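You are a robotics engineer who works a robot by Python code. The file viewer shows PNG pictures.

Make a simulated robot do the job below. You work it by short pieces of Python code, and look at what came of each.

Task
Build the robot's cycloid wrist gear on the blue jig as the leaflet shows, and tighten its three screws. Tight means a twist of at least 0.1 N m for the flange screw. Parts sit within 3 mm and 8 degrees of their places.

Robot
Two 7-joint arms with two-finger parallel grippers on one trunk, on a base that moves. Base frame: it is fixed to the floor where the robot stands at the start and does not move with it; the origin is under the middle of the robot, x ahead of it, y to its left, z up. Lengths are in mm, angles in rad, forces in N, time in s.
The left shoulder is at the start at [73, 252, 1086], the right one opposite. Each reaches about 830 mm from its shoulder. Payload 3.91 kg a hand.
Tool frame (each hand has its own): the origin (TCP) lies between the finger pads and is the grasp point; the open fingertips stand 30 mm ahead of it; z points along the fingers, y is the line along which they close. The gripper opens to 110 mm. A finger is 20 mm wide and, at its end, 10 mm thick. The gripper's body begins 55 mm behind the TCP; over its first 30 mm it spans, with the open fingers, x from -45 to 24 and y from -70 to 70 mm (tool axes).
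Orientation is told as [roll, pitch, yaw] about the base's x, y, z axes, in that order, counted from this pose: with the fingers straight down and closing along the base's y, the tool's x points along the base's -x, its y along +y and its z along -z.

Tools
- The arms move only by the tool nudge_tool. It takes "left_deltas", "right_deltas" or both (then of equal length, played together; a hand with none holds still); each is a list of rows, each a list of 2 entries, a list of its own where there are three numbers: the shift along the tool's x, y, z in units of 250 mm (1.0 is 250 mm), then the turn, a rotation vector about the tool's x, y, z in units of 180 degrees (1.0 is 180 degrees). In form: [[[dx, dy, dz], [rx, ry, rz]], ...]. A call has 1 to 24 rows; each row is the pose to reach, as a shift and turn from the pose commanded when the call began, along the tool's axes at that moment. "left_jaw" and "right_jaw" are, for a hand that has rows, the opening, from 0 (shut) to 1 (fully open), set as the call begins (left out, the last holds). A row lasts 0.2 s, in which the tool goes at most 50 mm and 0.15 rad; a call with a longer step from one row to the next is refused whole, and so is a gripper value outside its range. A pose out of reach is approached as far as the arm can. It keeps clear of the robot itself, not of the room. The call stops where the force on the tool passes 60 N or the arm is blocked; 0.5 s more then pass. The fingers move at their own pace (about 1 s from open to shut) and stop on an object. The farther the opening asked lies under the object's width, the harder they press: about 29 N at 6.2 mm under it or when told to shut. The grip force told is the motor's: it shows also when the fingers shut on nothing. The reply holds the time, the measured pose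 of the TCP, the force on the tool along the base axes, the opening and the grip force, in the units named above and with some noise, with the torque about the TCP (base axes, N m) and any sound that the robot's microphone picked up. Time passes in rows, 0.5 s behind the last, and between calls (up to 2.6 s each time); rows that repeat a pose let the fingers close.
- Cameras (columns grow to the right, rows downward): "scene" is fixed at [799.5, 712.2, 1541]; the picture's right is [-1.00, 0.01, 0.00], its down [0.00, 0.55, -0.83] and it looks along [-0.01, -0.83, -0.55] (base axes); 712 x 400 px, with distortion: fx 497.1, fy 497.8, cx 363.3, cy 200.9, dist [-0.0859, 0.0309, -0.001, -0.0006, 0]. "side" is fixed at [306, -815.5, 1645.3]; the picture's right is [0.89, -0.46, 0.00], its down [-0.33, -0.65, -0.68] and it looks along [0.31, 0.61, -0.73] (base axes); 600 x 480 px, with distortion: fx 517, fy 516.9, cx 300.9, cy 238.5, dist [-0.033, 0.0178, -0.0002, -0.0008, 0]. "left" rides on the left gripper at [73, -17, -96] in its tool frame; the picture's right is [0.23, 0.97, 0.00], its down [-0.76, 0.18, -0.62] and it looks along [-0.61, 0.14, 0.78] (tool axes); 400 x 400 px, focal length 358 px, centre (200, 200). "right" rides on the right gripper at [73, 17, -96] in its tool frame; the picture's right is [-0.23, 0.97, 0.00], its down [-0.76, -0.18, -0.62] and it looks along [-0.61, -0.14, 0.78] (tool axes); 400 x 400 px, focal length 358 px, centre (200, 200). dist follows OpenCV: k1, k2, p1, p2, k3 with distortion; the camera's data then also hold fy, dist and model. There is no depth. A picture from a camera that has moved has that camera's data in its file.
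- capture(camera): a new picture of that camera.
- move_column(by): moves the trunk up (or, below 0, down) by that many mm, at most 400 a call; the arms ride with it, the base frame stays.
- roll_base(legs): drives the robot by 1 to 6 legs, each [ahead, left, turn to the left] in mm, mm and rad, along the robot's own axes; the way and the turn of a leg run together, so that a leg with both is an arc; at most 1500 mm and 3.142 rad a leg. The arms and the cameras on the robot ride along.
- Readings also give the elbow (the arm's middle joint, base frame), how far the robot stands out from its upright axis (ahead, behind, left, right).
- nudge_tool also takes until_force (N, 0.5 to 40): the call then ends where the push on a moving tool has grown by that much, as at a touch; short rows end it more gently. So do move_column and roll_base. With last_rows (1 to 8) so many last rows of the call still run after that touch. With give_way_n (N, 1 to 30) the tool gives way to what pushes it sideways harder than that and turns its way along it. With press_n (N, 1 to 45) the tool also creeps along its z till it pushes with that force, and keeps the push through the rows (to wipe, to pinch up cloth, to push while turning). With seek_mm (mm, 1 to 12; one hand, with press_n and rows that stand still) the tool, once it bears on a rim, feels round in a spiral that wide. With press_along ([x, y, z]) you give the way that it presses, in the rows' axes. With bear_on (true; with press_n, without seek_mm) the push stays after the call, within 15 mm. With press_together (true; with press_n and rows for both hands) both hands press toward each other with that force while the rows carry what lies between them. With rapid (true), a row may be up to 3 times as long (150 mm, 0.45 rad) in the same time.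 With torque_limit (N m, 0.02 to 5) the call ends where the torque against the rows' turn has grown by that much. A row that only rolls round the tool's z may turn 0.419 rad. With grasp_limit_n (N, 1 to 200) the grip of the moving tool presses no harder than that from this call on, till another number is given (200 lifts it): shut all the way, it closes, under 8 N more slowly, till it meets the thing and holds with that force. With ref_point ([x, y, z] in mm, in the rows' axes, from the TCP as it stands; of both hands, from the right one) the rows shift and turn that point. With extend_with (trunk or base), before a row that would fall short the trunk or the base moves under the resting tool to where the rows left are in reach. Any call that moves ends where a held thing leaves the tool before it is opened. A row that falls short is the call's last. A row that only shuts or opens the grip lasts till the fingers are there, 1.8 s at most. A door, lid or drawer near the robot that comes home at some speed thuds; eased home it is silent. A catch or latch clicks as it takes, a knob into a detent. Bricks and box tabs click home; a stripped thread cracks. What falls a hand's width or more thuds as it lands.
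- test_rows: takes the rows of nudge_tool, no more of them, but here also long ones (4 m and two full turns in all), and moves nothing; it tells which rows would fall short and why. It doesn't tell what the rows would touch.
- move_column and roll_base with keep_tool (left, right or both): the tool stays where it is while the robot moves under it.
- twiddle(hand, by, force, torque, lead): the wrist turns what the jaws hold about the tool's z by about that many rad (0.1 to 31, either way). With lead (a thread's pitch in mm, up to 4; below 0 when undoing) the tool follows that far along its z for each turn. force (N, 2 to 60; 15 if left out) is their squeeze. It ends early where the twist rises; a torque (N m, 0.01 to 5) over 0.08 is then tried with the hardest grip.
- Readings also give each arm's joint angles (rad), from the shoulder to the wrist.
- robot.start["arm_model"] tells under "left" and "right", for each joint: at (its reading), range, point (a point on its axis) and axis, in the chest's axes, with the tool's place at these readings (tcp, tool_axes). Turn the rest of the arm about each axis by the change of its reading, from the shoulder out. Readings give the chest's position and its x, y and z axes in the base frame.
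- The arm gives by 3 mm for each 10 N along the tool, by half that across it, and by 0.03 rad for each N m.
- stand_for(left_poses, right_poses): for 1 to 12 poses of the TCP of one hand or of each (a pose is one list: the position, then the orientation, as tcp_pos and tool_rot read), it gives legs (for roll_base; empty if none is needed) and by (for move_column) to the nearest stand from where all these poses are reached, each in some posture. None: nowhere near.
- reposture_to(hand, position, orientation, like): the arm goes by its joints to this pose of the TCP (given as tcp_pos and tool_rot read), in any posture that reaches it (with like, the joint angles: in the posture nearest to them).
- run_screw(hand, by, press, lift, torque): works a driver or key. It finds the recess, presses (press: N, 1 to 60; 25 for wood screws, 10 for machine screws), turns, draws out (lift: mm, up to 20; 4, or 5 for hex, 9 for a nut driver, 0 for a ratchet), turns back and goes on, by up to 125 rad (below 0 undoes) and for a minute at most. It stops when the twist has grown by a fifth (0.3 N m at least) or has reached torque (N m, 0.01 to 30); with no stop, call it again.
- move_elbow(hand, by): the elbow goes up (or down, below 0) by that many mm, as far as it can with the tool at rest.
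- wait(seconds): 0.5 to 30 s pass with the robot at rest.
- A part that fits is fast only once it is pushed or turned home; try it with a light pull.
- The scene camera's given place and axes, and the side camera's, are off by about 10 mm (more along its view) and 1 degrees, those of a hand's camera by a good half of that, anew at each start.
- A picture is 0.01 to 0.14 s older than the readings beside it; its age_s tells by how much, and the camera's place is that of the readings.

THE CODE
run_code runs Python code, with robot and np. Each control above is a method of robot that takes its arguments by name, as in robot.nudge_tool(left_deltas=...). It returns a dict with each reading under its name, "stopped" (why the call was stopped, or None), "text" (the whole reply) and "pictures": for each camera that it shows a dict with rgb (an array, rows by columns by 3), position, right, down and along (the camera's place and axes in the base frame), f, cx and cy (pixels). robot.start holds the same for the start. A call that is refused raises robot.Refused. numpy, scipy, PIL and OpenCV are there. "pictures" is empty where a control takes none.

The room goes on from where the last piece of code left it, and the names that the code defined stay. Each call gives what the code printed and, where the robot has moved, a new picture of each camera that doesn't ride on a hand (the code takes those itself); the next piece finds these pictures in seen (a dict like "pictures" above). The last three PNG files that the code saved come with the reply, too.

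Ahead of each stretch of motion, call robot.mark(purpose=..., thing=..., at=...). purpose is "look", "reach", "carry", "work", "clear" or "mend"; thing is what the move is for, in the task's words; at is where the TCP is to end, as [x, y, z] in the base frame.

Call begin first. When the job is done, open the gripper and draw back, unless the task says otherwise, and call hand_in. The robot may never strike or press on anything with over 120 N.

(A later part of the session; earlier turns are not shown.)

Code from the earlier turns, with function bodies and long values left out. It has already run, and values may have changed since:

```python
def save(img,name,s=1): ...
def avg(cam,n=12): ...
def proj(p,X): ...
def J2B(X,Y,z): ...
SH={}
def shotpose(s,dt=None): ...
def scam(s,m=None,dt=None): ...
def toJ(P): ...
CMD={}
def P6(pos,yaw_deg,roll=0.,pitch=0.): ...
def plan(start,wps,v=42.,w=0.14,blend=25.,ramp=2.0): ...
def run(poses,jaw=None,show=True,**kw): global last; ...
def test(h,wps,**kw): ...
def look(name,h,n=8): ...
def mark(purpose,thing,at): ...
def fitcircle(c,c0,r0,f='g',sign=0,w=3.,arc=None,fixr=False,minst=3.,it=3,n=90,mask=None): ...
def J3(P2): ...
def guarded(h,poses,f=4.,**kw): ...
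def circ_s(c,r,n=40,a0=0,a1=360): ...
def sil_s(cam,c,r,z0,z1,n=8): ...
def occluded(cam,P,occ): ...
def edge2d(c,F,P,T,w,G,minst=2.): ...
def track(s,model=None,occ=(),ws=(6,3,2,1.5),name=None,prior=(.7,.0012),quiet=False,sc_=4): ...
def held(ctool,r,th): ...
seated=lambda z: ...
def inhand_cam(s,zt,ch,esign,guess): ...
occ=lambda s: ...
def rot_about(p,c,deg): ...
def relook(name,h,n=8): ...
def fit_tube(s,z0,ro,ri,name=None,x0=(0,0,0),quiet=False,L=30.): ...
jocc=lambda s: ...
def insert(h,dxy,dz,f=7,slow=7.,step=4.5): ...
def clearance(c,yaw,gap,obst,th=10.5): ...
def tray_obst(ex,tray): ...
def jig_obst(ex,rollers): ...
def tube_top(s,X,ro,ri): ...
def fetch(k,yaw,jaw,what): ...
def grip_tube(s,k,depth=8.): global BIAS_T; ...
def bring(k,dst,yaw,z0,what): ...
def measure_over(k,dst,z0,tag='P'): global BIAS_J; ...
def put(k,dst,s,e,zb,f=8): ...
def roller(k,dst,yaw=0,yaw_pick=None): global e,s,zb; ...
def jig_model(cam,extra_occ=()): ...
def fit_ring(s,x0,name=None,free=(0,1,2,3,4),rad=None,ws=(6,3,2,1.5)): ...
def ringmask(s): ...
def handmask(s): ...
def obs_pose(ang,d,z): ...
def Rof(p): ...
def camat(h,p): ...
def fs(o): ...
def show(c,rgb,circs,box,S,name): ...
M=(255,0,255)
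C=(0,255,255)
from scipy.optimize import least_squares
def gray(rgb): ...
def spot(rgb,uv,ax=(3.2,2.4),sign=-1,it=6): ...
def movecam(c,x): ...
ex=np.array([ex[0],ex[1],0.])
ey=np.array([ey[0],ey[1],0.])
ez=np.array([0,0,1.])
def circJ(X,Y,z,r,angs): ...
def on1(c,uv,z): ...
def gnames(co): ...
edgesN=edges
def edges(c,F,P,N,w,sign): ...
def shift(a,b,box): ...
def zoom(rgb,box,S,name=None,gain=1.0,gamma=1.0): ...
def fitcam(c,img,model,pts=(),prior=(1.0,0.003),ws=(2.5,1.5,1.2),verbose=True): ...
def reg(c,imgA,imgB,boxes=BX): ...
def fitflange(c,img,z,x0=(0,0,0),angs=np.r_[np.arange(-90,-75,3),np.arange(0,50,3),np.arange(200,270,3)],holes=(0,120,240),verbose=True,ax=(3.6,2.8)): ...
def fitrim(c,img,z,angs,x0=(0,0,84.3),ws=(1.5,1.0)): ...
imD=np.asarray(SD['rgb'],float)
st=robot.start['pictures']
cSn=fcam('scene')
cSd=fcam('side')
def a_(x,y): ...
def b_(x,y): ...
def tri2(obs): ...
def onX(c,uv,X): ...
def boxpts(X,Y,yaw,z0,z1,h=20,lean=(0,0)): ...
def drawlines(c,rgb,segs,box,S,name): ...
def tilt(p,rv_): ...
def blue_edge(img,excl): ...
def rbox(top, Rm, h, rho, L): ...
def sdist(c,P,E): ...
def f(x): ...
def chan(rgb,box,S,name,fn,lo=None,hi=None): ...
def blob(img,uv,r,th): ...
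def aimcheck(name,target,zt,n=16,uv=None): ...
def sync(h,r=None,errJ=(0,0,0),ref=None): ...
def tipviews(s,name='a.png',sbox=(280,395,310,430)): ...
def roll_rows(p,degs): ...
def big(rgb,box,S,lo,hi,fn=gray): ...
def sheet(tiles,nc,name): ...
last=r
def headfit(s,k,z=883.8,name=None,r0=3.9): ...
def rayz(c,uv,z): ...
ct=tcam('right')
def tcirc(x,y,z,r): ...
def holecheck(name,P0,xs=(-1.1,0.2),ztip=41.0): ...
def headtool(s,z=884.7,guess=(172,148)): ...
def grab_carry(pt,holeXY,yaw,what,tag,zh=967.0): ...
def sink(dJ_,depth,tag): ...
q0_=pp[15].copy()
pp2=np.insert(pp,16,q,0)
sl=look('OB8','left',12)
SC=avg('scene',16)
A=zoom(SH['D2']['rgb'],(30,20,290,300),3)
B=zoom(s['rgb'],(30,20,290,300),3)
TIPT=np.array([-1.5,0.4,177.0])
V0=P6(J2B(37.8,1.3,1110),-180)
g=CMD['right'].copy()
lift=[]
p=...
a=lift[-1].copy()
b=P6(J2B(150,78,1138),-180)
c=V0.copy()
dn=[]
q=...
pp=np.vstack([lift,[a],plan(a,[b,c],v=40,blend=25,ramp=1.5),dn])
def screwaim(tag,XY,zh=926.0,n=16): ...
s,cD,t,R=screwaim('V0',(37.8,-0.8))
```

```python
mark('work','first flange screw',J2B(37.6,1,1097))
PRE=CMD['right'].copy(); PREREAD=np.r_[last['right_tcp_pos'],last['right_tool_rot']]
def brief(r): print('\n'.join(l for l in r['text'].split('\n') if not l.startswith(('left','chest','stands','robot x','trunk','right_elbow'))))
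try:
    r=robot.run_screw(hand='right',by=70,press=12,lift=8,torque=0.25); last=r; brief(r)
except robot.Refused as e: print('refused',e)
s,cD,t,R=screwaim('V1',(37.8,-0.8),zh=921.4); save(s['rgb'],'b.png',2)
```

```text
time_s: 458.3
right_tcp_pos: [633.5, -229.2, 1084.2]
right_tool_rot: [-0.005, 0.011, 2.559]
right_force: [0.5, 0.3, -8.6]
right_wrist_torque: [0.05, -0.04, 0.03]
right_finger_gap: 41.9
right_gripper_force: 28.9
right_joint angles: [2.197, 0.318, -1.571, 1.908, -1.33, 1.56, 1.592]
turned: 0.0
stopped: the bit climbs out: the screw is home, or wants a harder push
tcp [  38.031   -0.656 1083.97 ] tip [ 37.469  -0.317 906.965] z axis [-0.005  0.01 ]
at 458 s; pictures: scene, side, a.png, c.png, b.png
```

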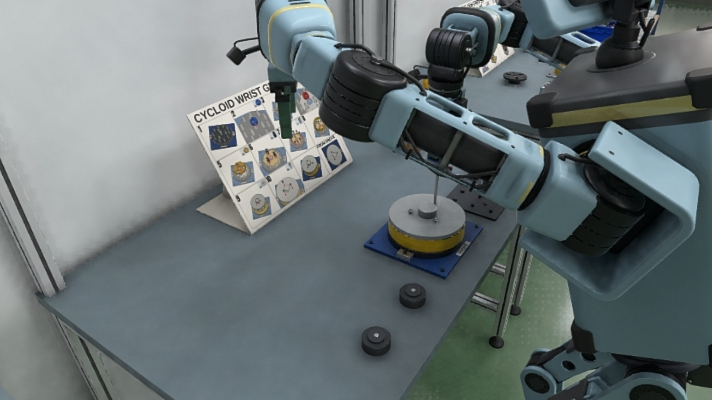

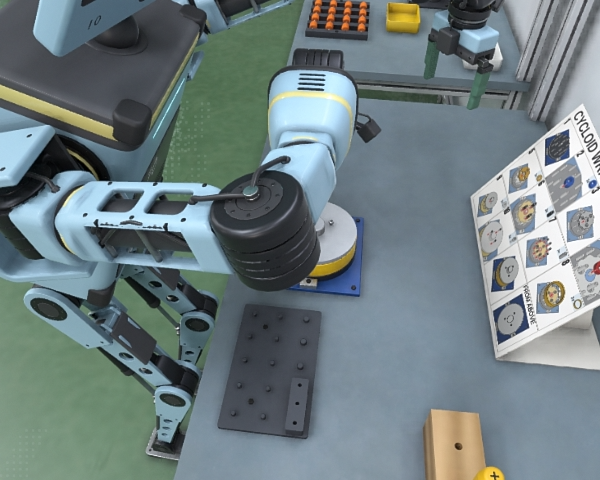

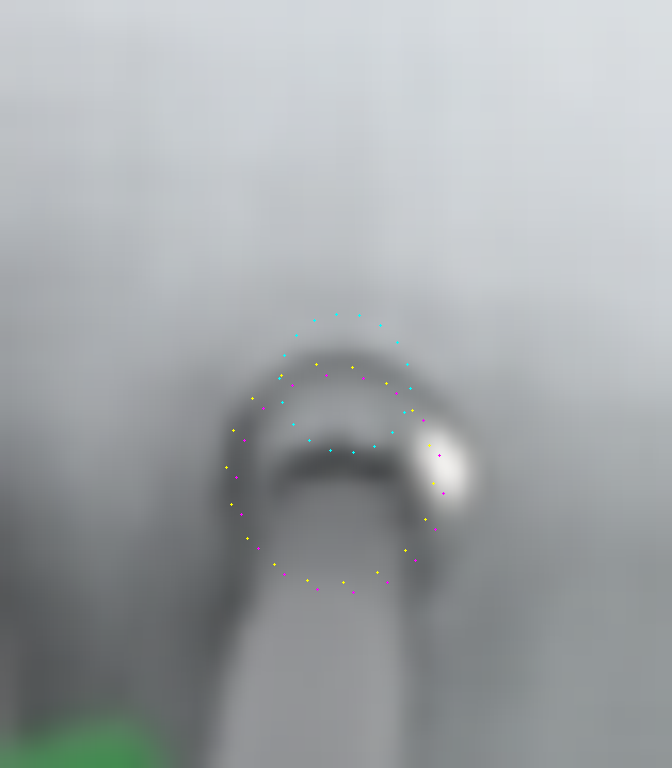

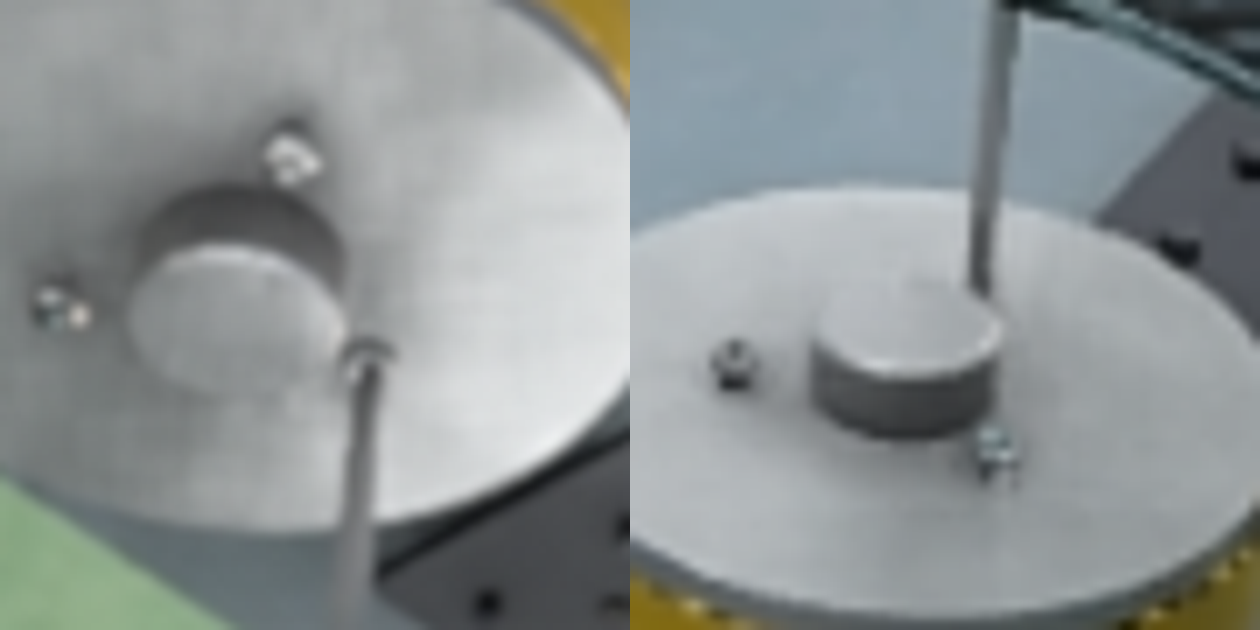

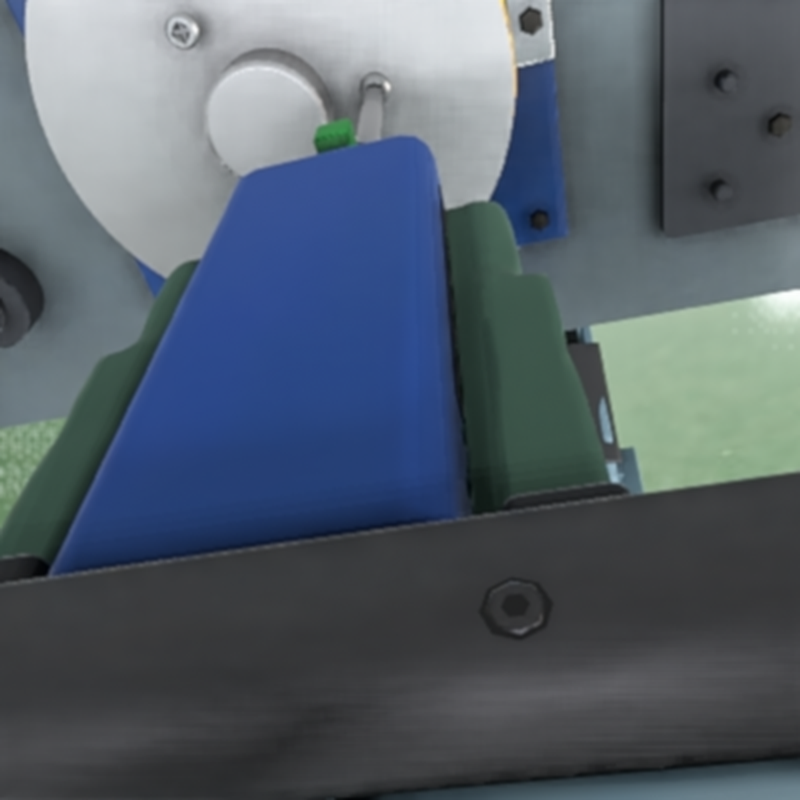

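```python
sync('right',ref=np.radians(-213))
p=CMD['right'].copy()
rows=roll_rows(p,[0,0,0,0]+list(np.arange(2.5,31,2.5)))
print(np.degrees(rows[[0,-1],5])+33.4)
r=run({'right':rows},None,press_n=8,torque_limit=0.13); brief(r)
s=look('V2','right',4); t,R=shotpose(s); print('tcp',toJ(t)); zoom(s['rgb'],(150,20,220,85),10,'a.png')
```

```text
[-179.98  -149.978]
t=461.9 n=16 stopped=stopped in row 16 (right hand): the force on the tool passed its limit at 87 N (the readings are from after the stop); the commanded pose is now the measured one ["right joints allow a turn about the tool's z of: [1.92, -4.189]", 'stops so far: 1, the hardest at 87 N', 'stopped in row 16 (right hand): the force on the tool passed its limit at 87 N (the readings are from after the stop); the commanded pose is now the measured one']
  right J [  38.3    2.  1084.6] yaw -153.8 err [ 0.8 -1.3  0.4] [ -6.  -0. -67.] F [0.0, 0.2, -3.1] T [0.02, 0.02, 0.0] gap 42.0 gf 29.2
time_s: 461.9
right_tcp_pos: [634.3, -230.5, 1084.6]
right_tool_rot: [-0.005, 0.012, 3.016]
right_force: [0.0, 0.2, -3.1]
right_wrist_torque: [0.02, 0.02, 0.0]
right_finger_gap: 42.0
right_gripper_force: 29.2
right_joint angles: [2.162, 0.318, -1.531, 1.908, -1.349, 1.593, 1.141]
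right joints allow a turn about the tool's z of: [1.92, -4.189]
stops so far: 1, the hardest at 87 N
stopped in row 16 (right hand): the force on the tool passed its limit at 87 N (the readings are from after the stop); the commanded pose is now the measured one
tcp [  38.109    0.733 1084.684]
at 462 s; hardest force stop 87 N; pictures: scene, side, a.png
```

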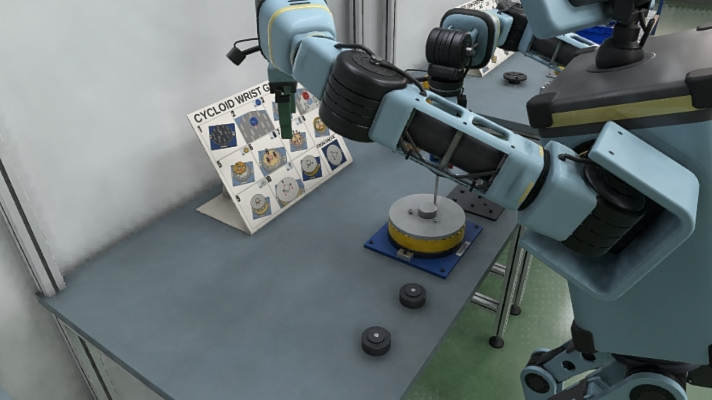

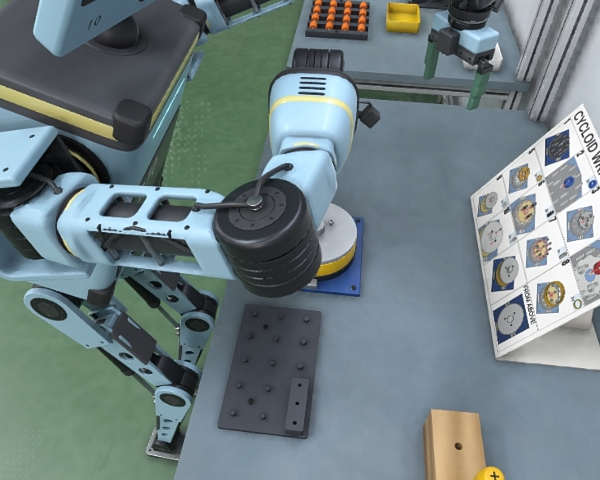

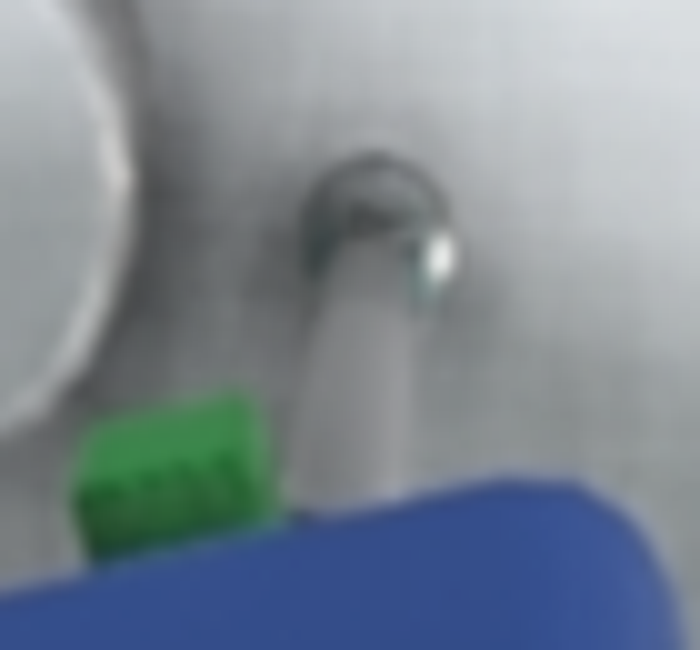

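```python
SD=avg('side',24); imD3=np.asarray(SD['rgb'],float)
A=zoom(imD3,(455,440,525,480),10); B=zoom(SH['D0']['rgb'],(280,0,400,80),5); C_=zoom(SH['E1']['rgb'],(300,0,400,180),4); D_=zoom(st['scene']['rgb'],(410,65,445,125),11,gain=1.3)
sheet([A,B,C_,D_],2,'a.png')
s=look('V3','right',12); save(s['rgb'],'b.png',2)
sl=look('V3l','left',16); SC=avg('scene',24)
sheet([zoom(sl['rgb'],(120,210,210,300),7,gain=1.2),zoom(SC['rgb'],(400,175,463,238),10,gain=1.3)],2,'c.png')
```

```text
at 462 s; pictures: a.png, b.png, c.png
```

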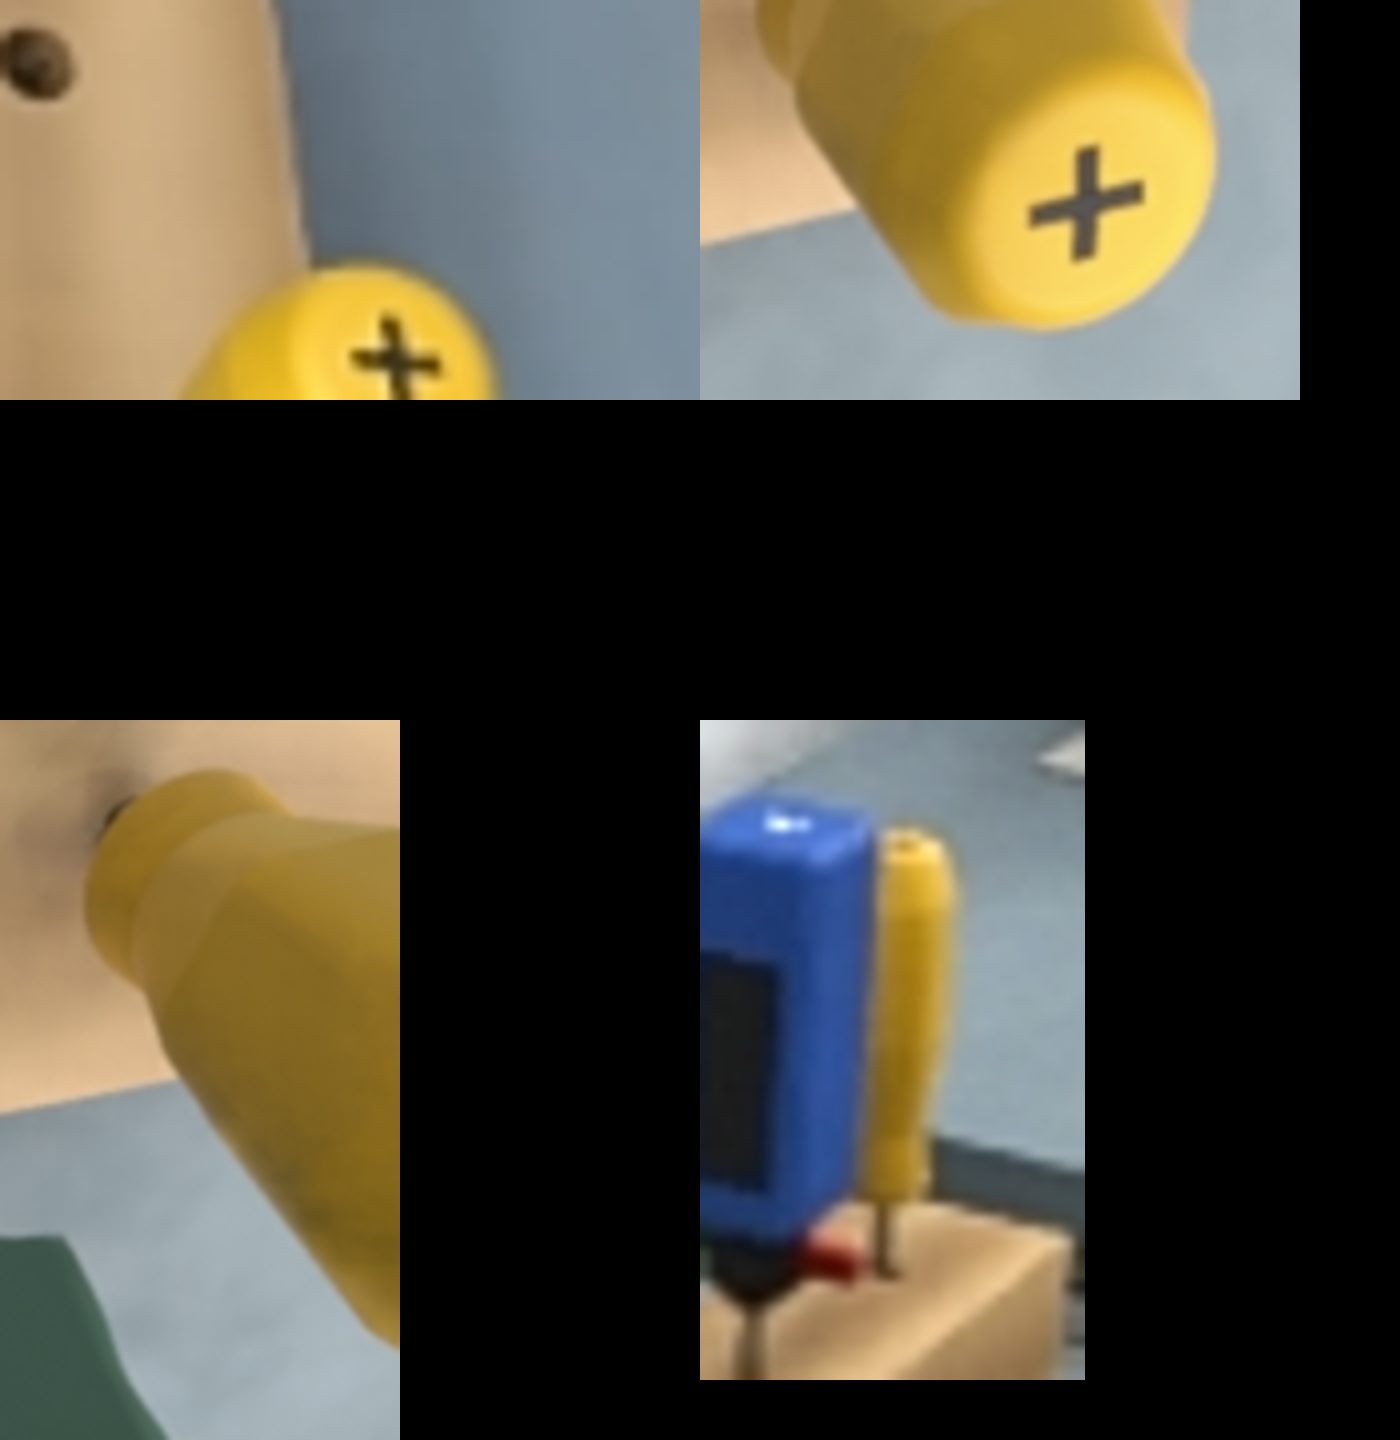

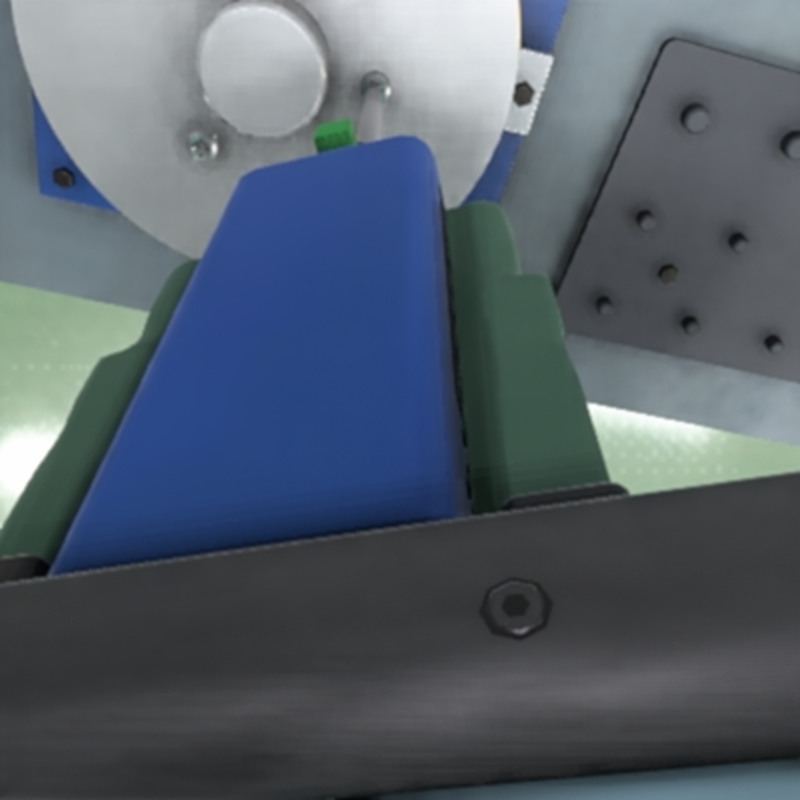

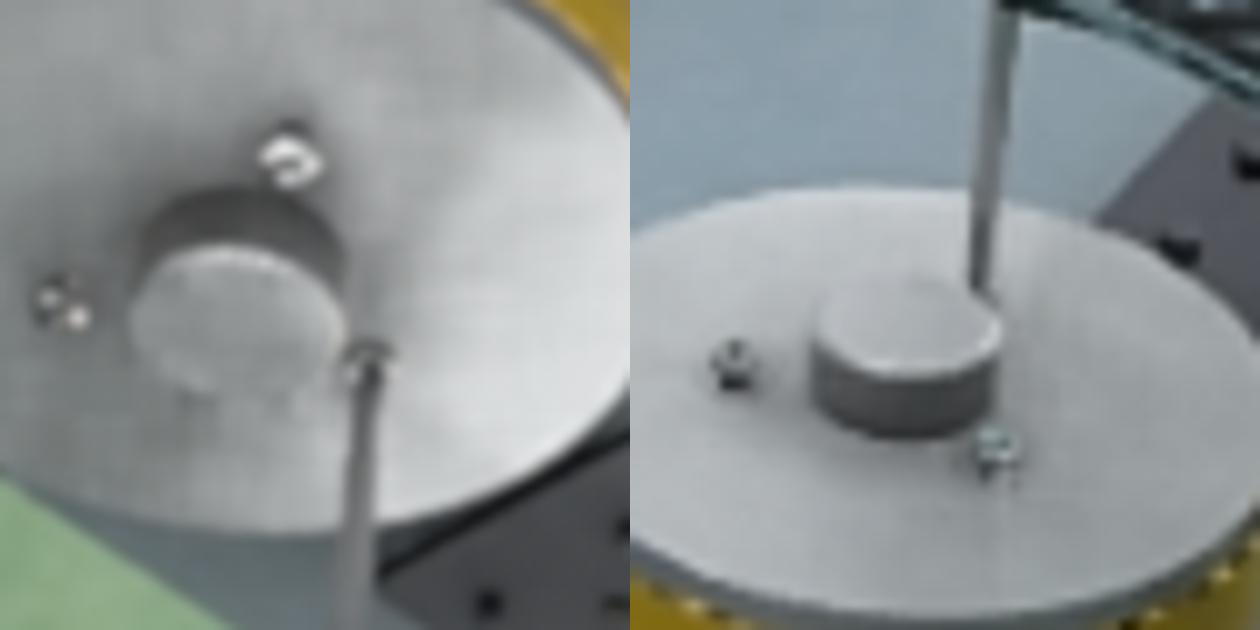

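```python
tp=rayz(ct,[187.3,44.6],163.3); print('tip in tool',tp); TIPT=np.array([tp[0],tp[1],164.5])
sync('right',ref=np.radians(-187))
BACK=P6(J2B(402.0,246.8,1099),-178.6); BACK[:3]-=Rof(BACK)@np.array([tp[0],tp[1],0])
BACK=tilt(BACK,np.radians(0.3)*ex)
mark('carry','electric driver back to its block',J2B(402,246,1021))
g=CMD['right'].copy(); l1=g.copy(); l1[2]+=6; l2=g.copy(); l2[2]+=20
a=g.copy(); a[2]=1128
b=BACK.copy(); b[:3]=J2B(380,232,1124); c=BACK.copy(); c[2]=1115
q=BACK.copy(); q[2]+=5
pp=np.vstack([[l1,l2],plan(l2,[a,b,c],v=40,blend=14,ramp=1.5),[q,BACK]]); print(len(pp),[np.round(toJ(p[:3])).tolist() for p in pp[:5]])
r=run({'right':pp})
s,cD,t,R=aimcheck('D14',None,0,n=12); SD=tipviews(s,sbox=(440,425,475,460))
```

```text
tip in tool [ -2.599   0.812 163.3  ]
17 [[38.0, 2.0, 1091.0], [38.0, 2.0, 1105.0], [40.0, 3.0, 1123.0], [71.0, 24.0, 1128.0], [103.0, 45.0, 1127.0]]
t=465.7 n=17 stopped=None ["right joints allow a turn about the tool's z of: [2.793, -3.142]", 'stops so far: 1, the hardest at 87 N']
  right J [ 399.1  249.6 1097.5] yaw -178.6 err [ 1.3  1.6 -1.5] [ 6. -0.  1.] F [0.2, -0.4, -3.5] T [-0.02, 0.01, 0.04] gap 42.0 gf 28.7
tcp [ 400.077  247.929 1098.108] tip [401.725 246.282 933.602] z axis [0.005 0.006]
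at 466 s; pictures: scene, side, a.png
```

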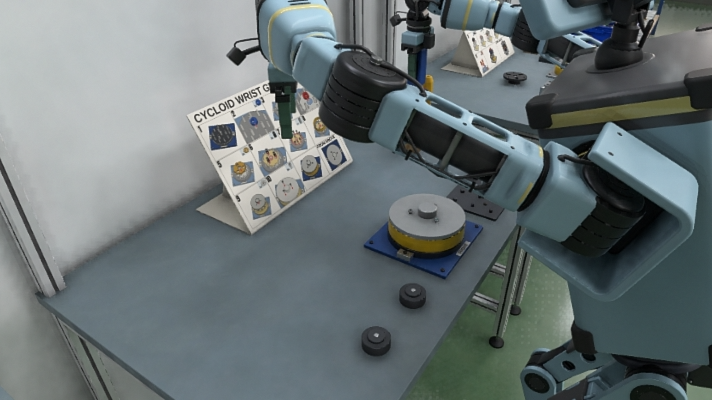

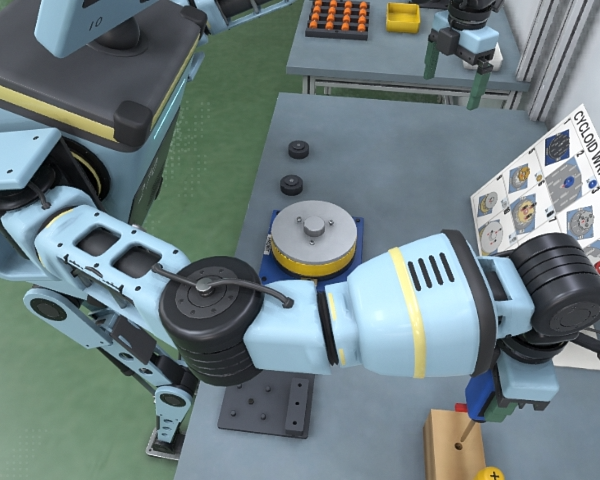

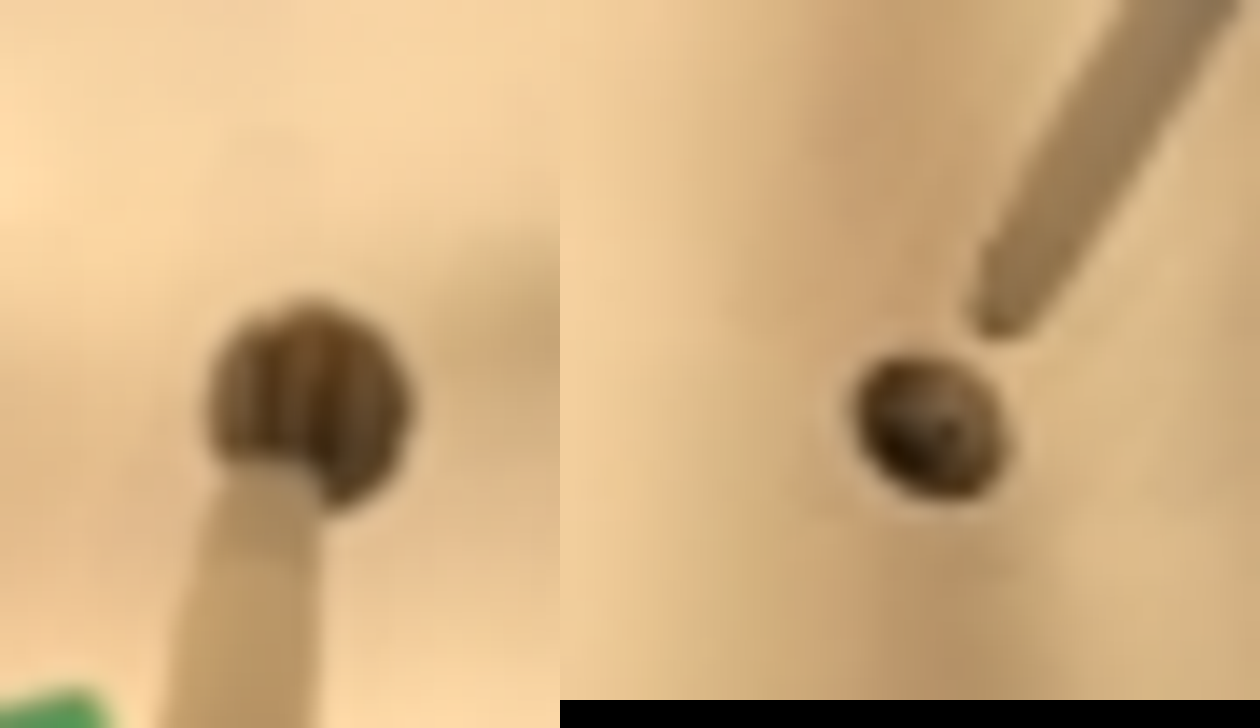

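```python
p=CMD['right'].copy(); rows=[]
for dz in list(range(4,70,5))+[73,76,78.5,81]:
    q=p.copy(); q[2]-=dz; q[:3]+=min(1,dz/9)*(1.1*ex+0.5*ey); rows.append(q)
r=guarded('right',np.array(rows),f=5)
s,cD,t,R=aimcheck('D15',None,0,n=8); save(s['rgb'],'a.png',2)
c0_=scam(SH['D0']); uvY=np.array([280+(1087-700)/5-.5,204/5-.5])
X,e=tri2([(c0_,uvY),(cSn,a_(309,212))]); print('yellow top (before)',toJ(X),e)
X,e=tri2([(c0_,uvY),(cSd,b_(630,777))]); print('yellow top (before)',toJ(X),e)
SD=avg('side',16); print('side shift',shift(imD,np.asarray(SD['rgb'],float),(486,468,503,479)))
```

```text
t=470.1 n=18 stopped=stopped in row 18 (right hand): the force on the tool changed by as much as was asked; the commanded pose now lies on the row's line, as far along as the tool got ["right joints allow a turn about the tool's z of: [2.793, -3.142]", 'stops so far: 1, the hardest at 87 N', "stopped in row 18 (right hand): the force on the tool changed by as much as was asked; the commanded pose now lies on the row's line, as far along as the tool got"]
  right J [ 400.2  249.3 1020.6] yaw -178.6 err [0.6 2.  2.6] [ 8. -0.  1.] F [-0.3, 0.4, -2.6] T [0.02, 0.06, -0.04] gap 42.0 gf 29.0
tcp [ 400.685  248.531 1020.554] tip [402.614 246.845 856.051] z axis [0.006 0.005]
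yellow top (before) [ 485.634  249.891 1044.026] [[0.21, 0.26], [-0.05, 0.02]]
yellow top (before) [ 484.392  250.512 1046.397] [[-0.82, 0.98], [0.35, 0.35]]
side shift [-0.388 -0.26 ]
at 470 s; pictures: scene, side, a.png
```

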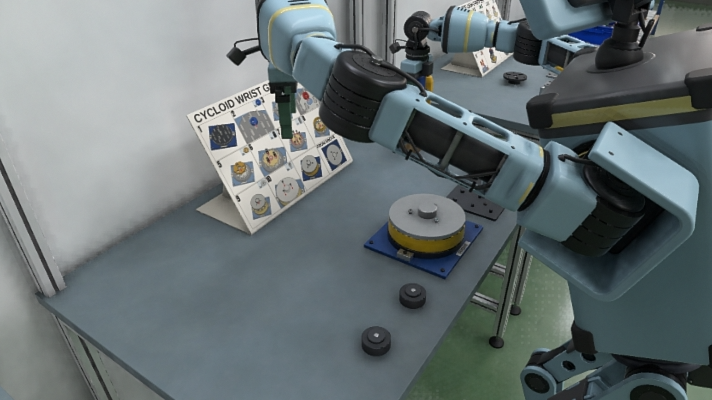

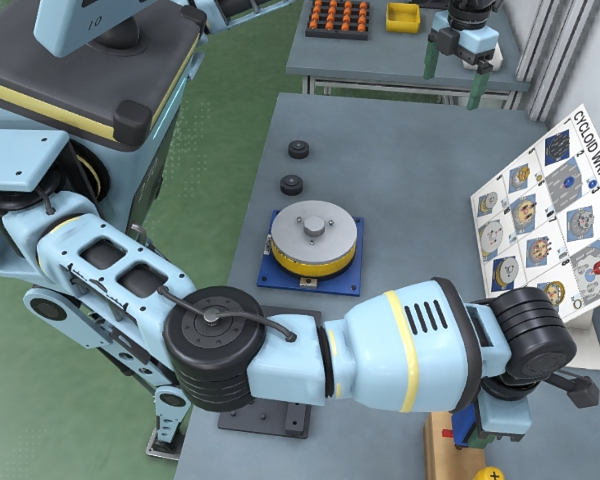

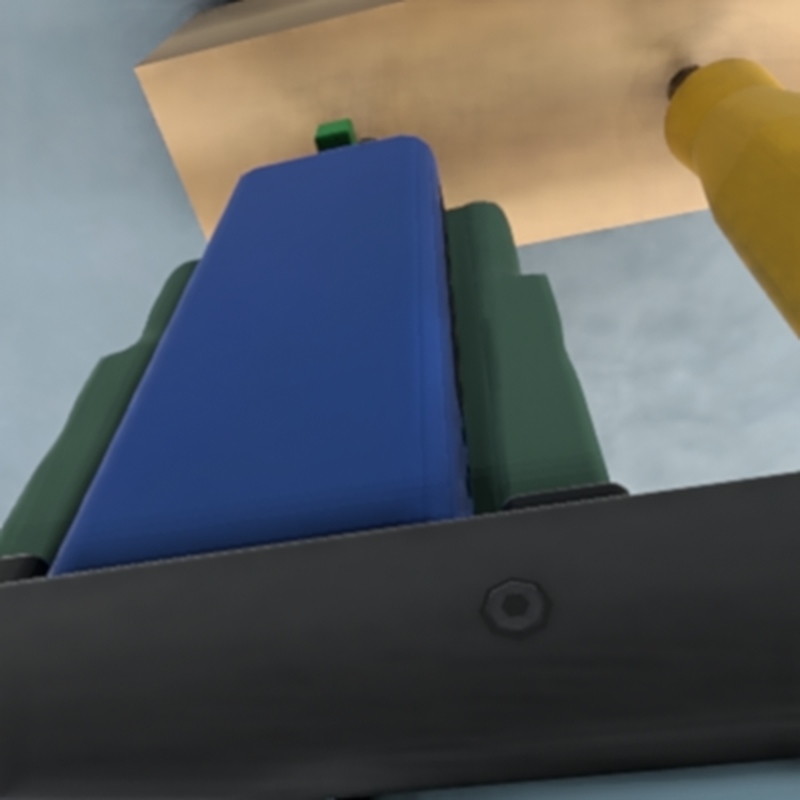

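```python
YH=P6(J2B(485,249.6,1094),-268)
g=CMD['right'].copy(); a=g.copy(); a[2]=1124
b=P6(J2B(478,249.6,1122),-255)
ppY=plan(g,[a,b,YH],v=40,w=0.145,blend=8,ramp=1.5)
print([(np.round(toJ(p[:3])).tolist(),round(np.degrees(p[5])+33.4)) for p in ppY])
dn=YH.copy(); dn[2]=997
test('right',[a,b,YH,dn])
```

```text
[([402.0, 250.0, 1039.0], -179), ([402.0, 250.0, 1077.0], -179), ([402.0, 250.0, 1115.0], -179), ([409.0, 250.0, 1124.0], -186), ([417.0, 250.0, 1124.0], -194), ([425.0, 250.0, 1123.0], -202), ([433.0, 250.0, 1123.0], -209), ([440.0, 250.0, 1123.0], -217), ([448.0, 250.0, 1123.0], -225), ([456.0, 250.0, 1123.0], -233), ([464.0, 250.0, 1122.0], -241), ([471.0, 250.0, 1122.0], -248), ([478.0, 250.0, 1118.0], -256), ([483.0, 250.0, 1102.0], -264), ([485.0, 250.0, 1094.0], -268)]
test: 17 every row is in reach
at 470 s; pictures: scene, side
```

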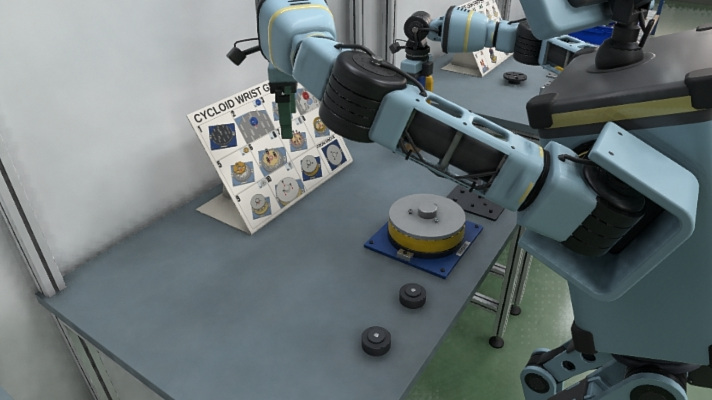

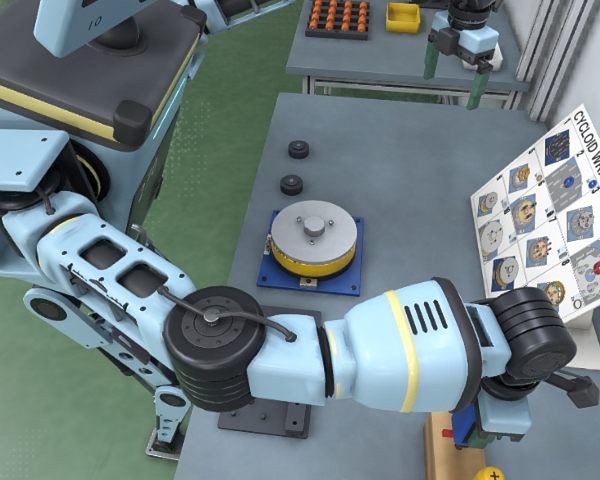

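```python
mark('reach','hand driver for the screws',J2B(485,249.6,997))
r=run({'right':np.vstack([[g,g,g],ppY])},{'right':56})
s=look('Y0','right',16); cD=scam(s); t,R=shotpose(s); print('tcp',toJ(t),'z axis',R[:,2]@ex,R[:,2]@ey)
save(s['rgb'],'a.png',2); zoom(s['rgb'],(120,0,240,160),6,'b.png')
```

```text
t=474.3 n=18 stopped=None ["right joints allow a turn about the tool's z of: [1.396, -4.363]", 'stops so far: 1, the hardest at 87 N']
  right J [ 482.8  248.4 1093.1] yaw -268.3 err [ 0.2  2.5 -0.9] [-1.  1. -5.] F [-0.2, -1.2, 0.2] T [0.01, 0.0, 0.04] gap 55.8 gf 0.0
tcp [ 484.182  247.78  1094.126] z axis 0.0007954380634830711 0.0006997095072270249
at 474 s; pictures: scene, side, a.png, b.png
```

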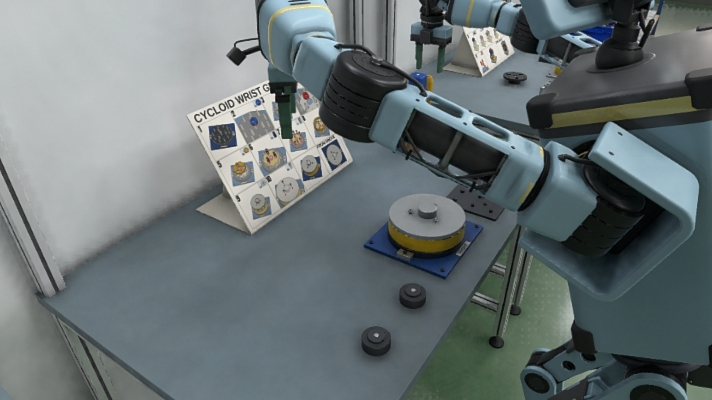

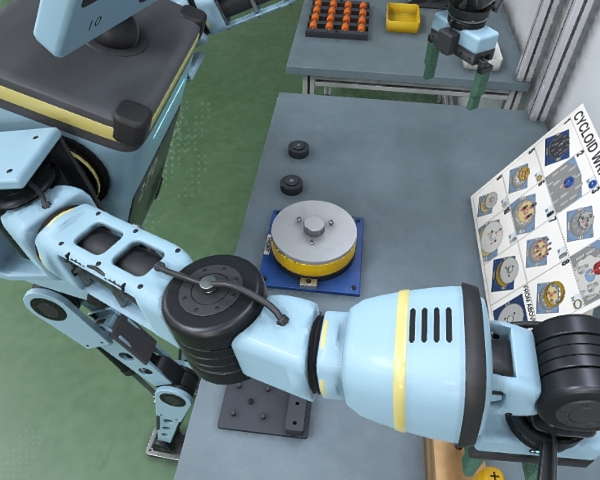

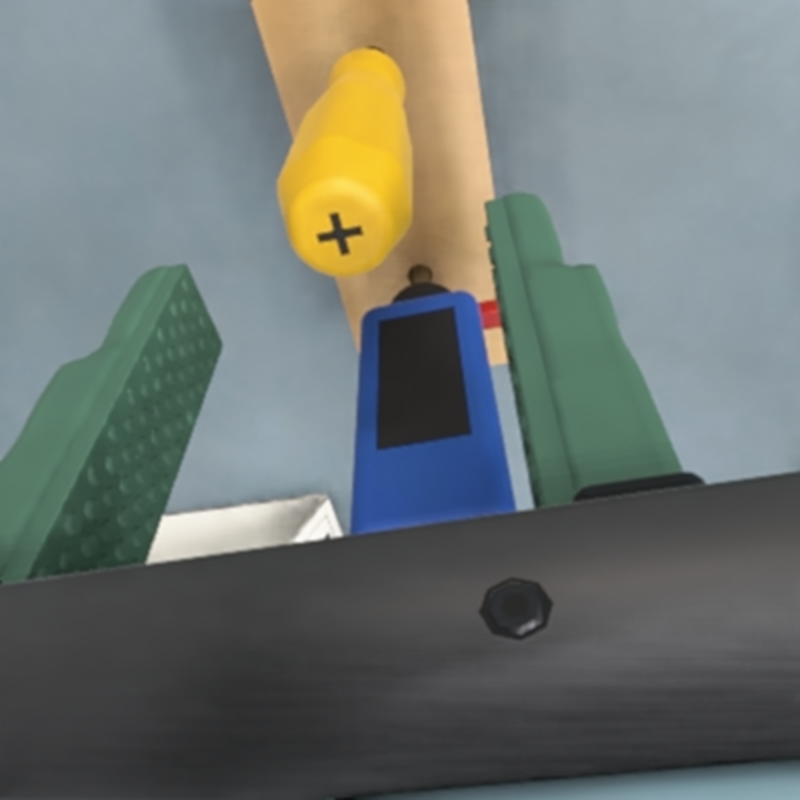

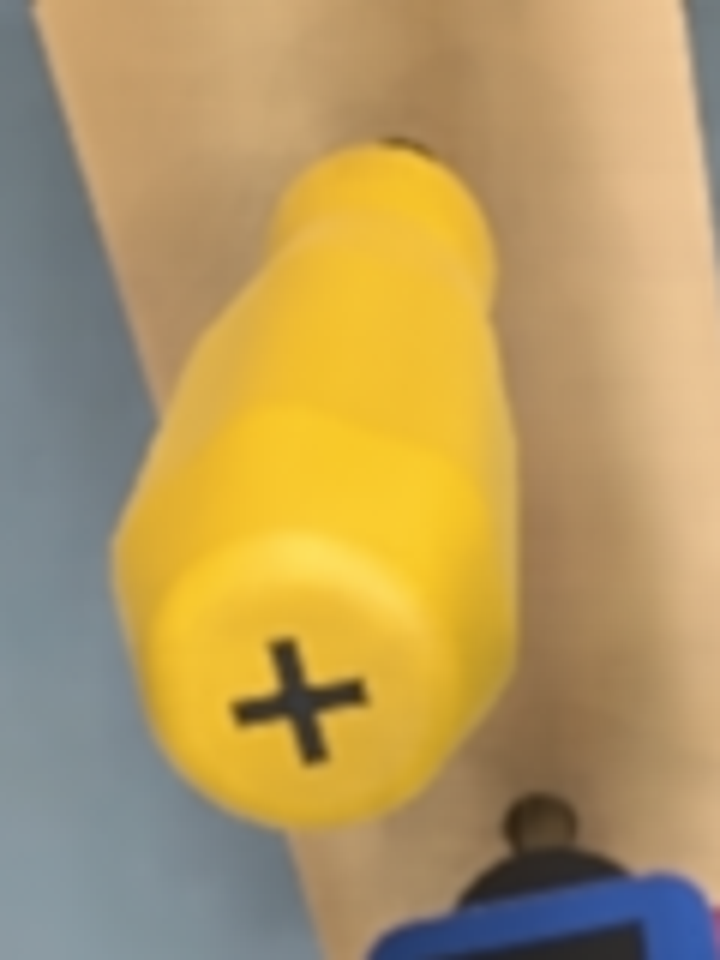

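```python
imY=np.asarray(s['rgb'],float); c15=scam(SH['D15']); im15=np.asarray(SH['D15']['rgb'],float)
uvT=np.array([169.3,116.7])
X,e=tri2([(cD,uvT),(cSd,b_(630,777)+[-0.39,-0.26]),(cSn,a_(309,212))]); print('top',toJ(X),e)
for z in(1043,1045,1047): print(toJ(on1(cD,uvT,z)))
blueCh=lambda im:im[...,2]
def f_collar(x,D):
    return np.concatenate([((proj(c,circJ(x[0],x[1],x[2],x[3],an)[0])-E)*n).sum(1)[ok] for c,an,(E,n,ok) in D]+[[(x[2]-945)/3*.3]])
x=np.array([483,246.5,945,12.4])
for w in(6,3,2):
    D=[]
    for c,im_,an in[(cD,imY,np.r_[np.arange(-85,-22,4),np.arange(20,80,4)]),(c15,im15,np.r_[np.arange(55,125,4),np.arange(165,215,4)])]:
        P,T=circJ(x[0],x[1],x[2],x[3],an); D.append((c,an,edgesN(c,blueCh(im_),P,T,w)))
    o=least_squares(lambda y:f_collar(y,D),x,loss='cauchy',f_scale=.3); x=o.x; print(x,np.median(abs(o.fun)),len(o.fun))
A=show(cD,imY,[(J2B(*x[:3]),x[3],M),(J2B(x[0],x[1]-.5,920),5.2,C)],(140,10,220,90),8,'a.png'); B=show(c15,im15,[(J2B(*x[:3]),x[3],M),(J2B(x[0],x[1]-.5,920),5.2,C)],(320,15,400,95),8,'a.png'); sheet([A,B],2,'a.png')
```

```text
top [ 484.066  249.783 1044.85 ] [[0.92, 0.99], [-0.35, 0.7], [-0.23, -0.09]]
[ 483.739  250.417 1043.   ]
[ 484.657  250.033 1045.   ]
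[ 485.575  249.648 1047.   ]
[485.771 249.166 945.286  11.588] 0.1537340212609335 42
[485.99  249.206 945.481  12.084] 0.11581671469437196 62
[485.992 249.214 945.501  12.094] 0.131363189833829 61
at 474 s; pictures: a.png
```

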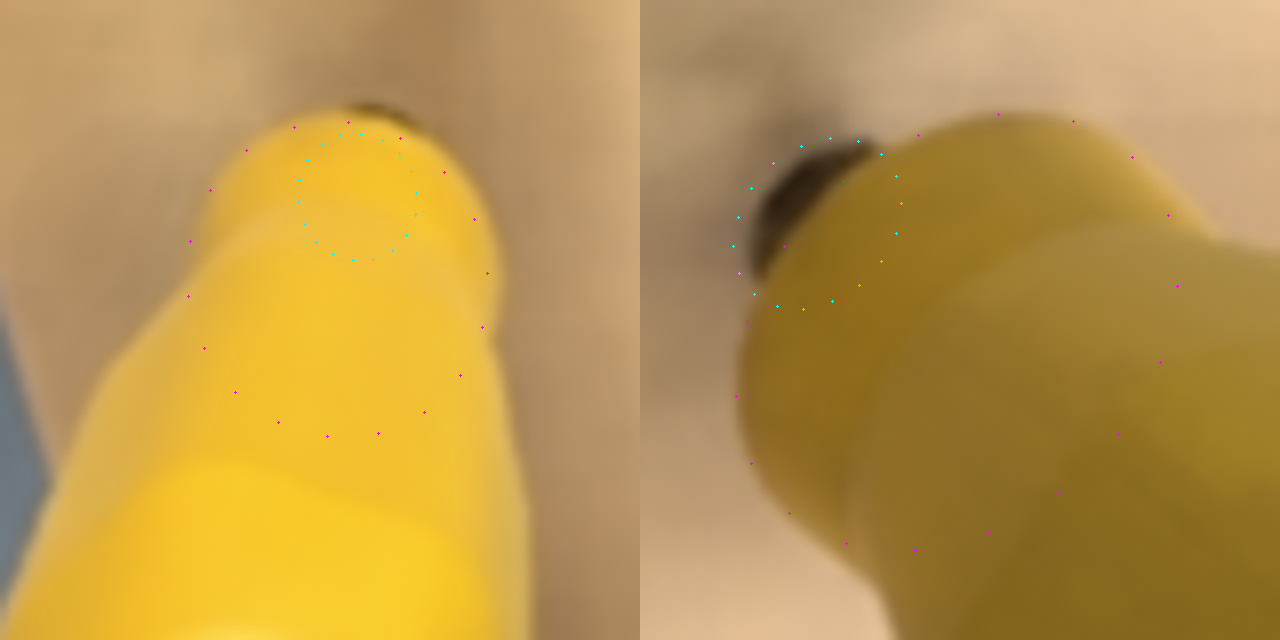

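```python
o=fitcircle(cD,on1(cD,[209.6,137.0],920),5.2,w=1.5,arc=[(-110,110)]); print('electric hole',fs(o))
o=fitcircle(cD,J2B(487,248.3,945.5),12.1,w=2.0,arc=[(-85,-22),(20,80)],f=blueCh) if False else None
x=np.array([487,248.3,12.1]); an=np.r_[np.arange(-85,-22,4),np.arange(20,80,4)]
for z in(943,945.5,948):
    for w in(3,2):
        P,T=circJ(x[0],x[1],z,x[2],an); E,n,ok=edgesN(cD,imY[...,2],P,T,w)
        o=least_squares(lambda y:((proj(cD,circJ(y[0],y[1],z,y[2],an)[0])-E)*n).sum(1)[ok],x,loss='cauchy',f_scale=.3); x=o.x
    print(z,x)
def sc_(x,y): return np.array([410+(x-700)/11-.5,65+(y-720)/11-.5])
for nm,p in[('top',(905,845)),('collar bottom',(888,1192)),('hole',(885,1272))]: print(nm,onX(cSn,sc_(*p),486))
print('block edges',[toJ(on1(cD,u,920)) for u in([125.5,1],[178,170],[234.5,1],[246,95])])
```

```text
electric hole ([402.77, 245.26, 920.0], 5.19, 0.043, 55)
943 [485.506 247.764  12.648]
945.5 [486.269 248.724  11.555]
948 [486.927 248.455  11.435]
top [ 486.     249.908 1044.409]
collar bottom [486.    248.006 943.528]
hole [486.    247.242 919.384]
block edges [array([513.475, 282.495, 920.   ]), array([375.301, 278.943, 920.   ]), array([499.878, 211.549, 920.   ]), array([433.964, 211.18 , 920.   ])]
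at 474 s; pictures: none, as the robot has not moved
```

```python
AX=0.023*ex-0.022*ey-ez
GY=tilt(P6(J2B(486.2,250.0,997.5),-269),-0.022*ex-0.023*ey)
rows=[]
for d,k in((86,.4),(66,.8),(44,1),(24,1),(10,1),(3,1),(0,1)):
    q=GY.copy(); q[:3]-=AX*d; q[3:]=CMD['right'][3:]*(1-k)+GY[3:]*k; rows.append(q)
r=run({'right':np.array(rows)},{'right':50})
s=look('Y1','right',12); cD=scam(s); t,R=shotpose(s); print('tcp',toJ(t),'z axis',R[:,2]@ex,R[:,2]@ey)
imY=np.asarray(s['rgb'],float)
circs=[(np.array([0,0,t[2]-1045]),11.5,M),(np.array([0,0,t[2]-945]),12,M),(np.array([0,0,t[2]-920]),5.2,C),(np.array([0,0,t[2]-1027]),16,C)]
show(ct,imY,circs,(70,50,270,300),4,'a.png')
```

```text
t=475.9 n=7 stopped=None ["right joints allow a turn about the tool's z of: [1.396, -4.538]", 'stops so far: 1, the hardest at 87 N']
  right J [484.1 248.1 999.5] yaw -268.8 err [-0.5  2.8  2. ] [1. 0. 2.] F [0.9, 0.4, 0.3] T [-0.01, 0.01, 0.01] gap 50.0 gf 0.1
tcp [484.576 247.758 998.76 ] z axis 0.024491939187792536 -0.02166667003222023
at 476 s; pictures: scene, side, a.png
```

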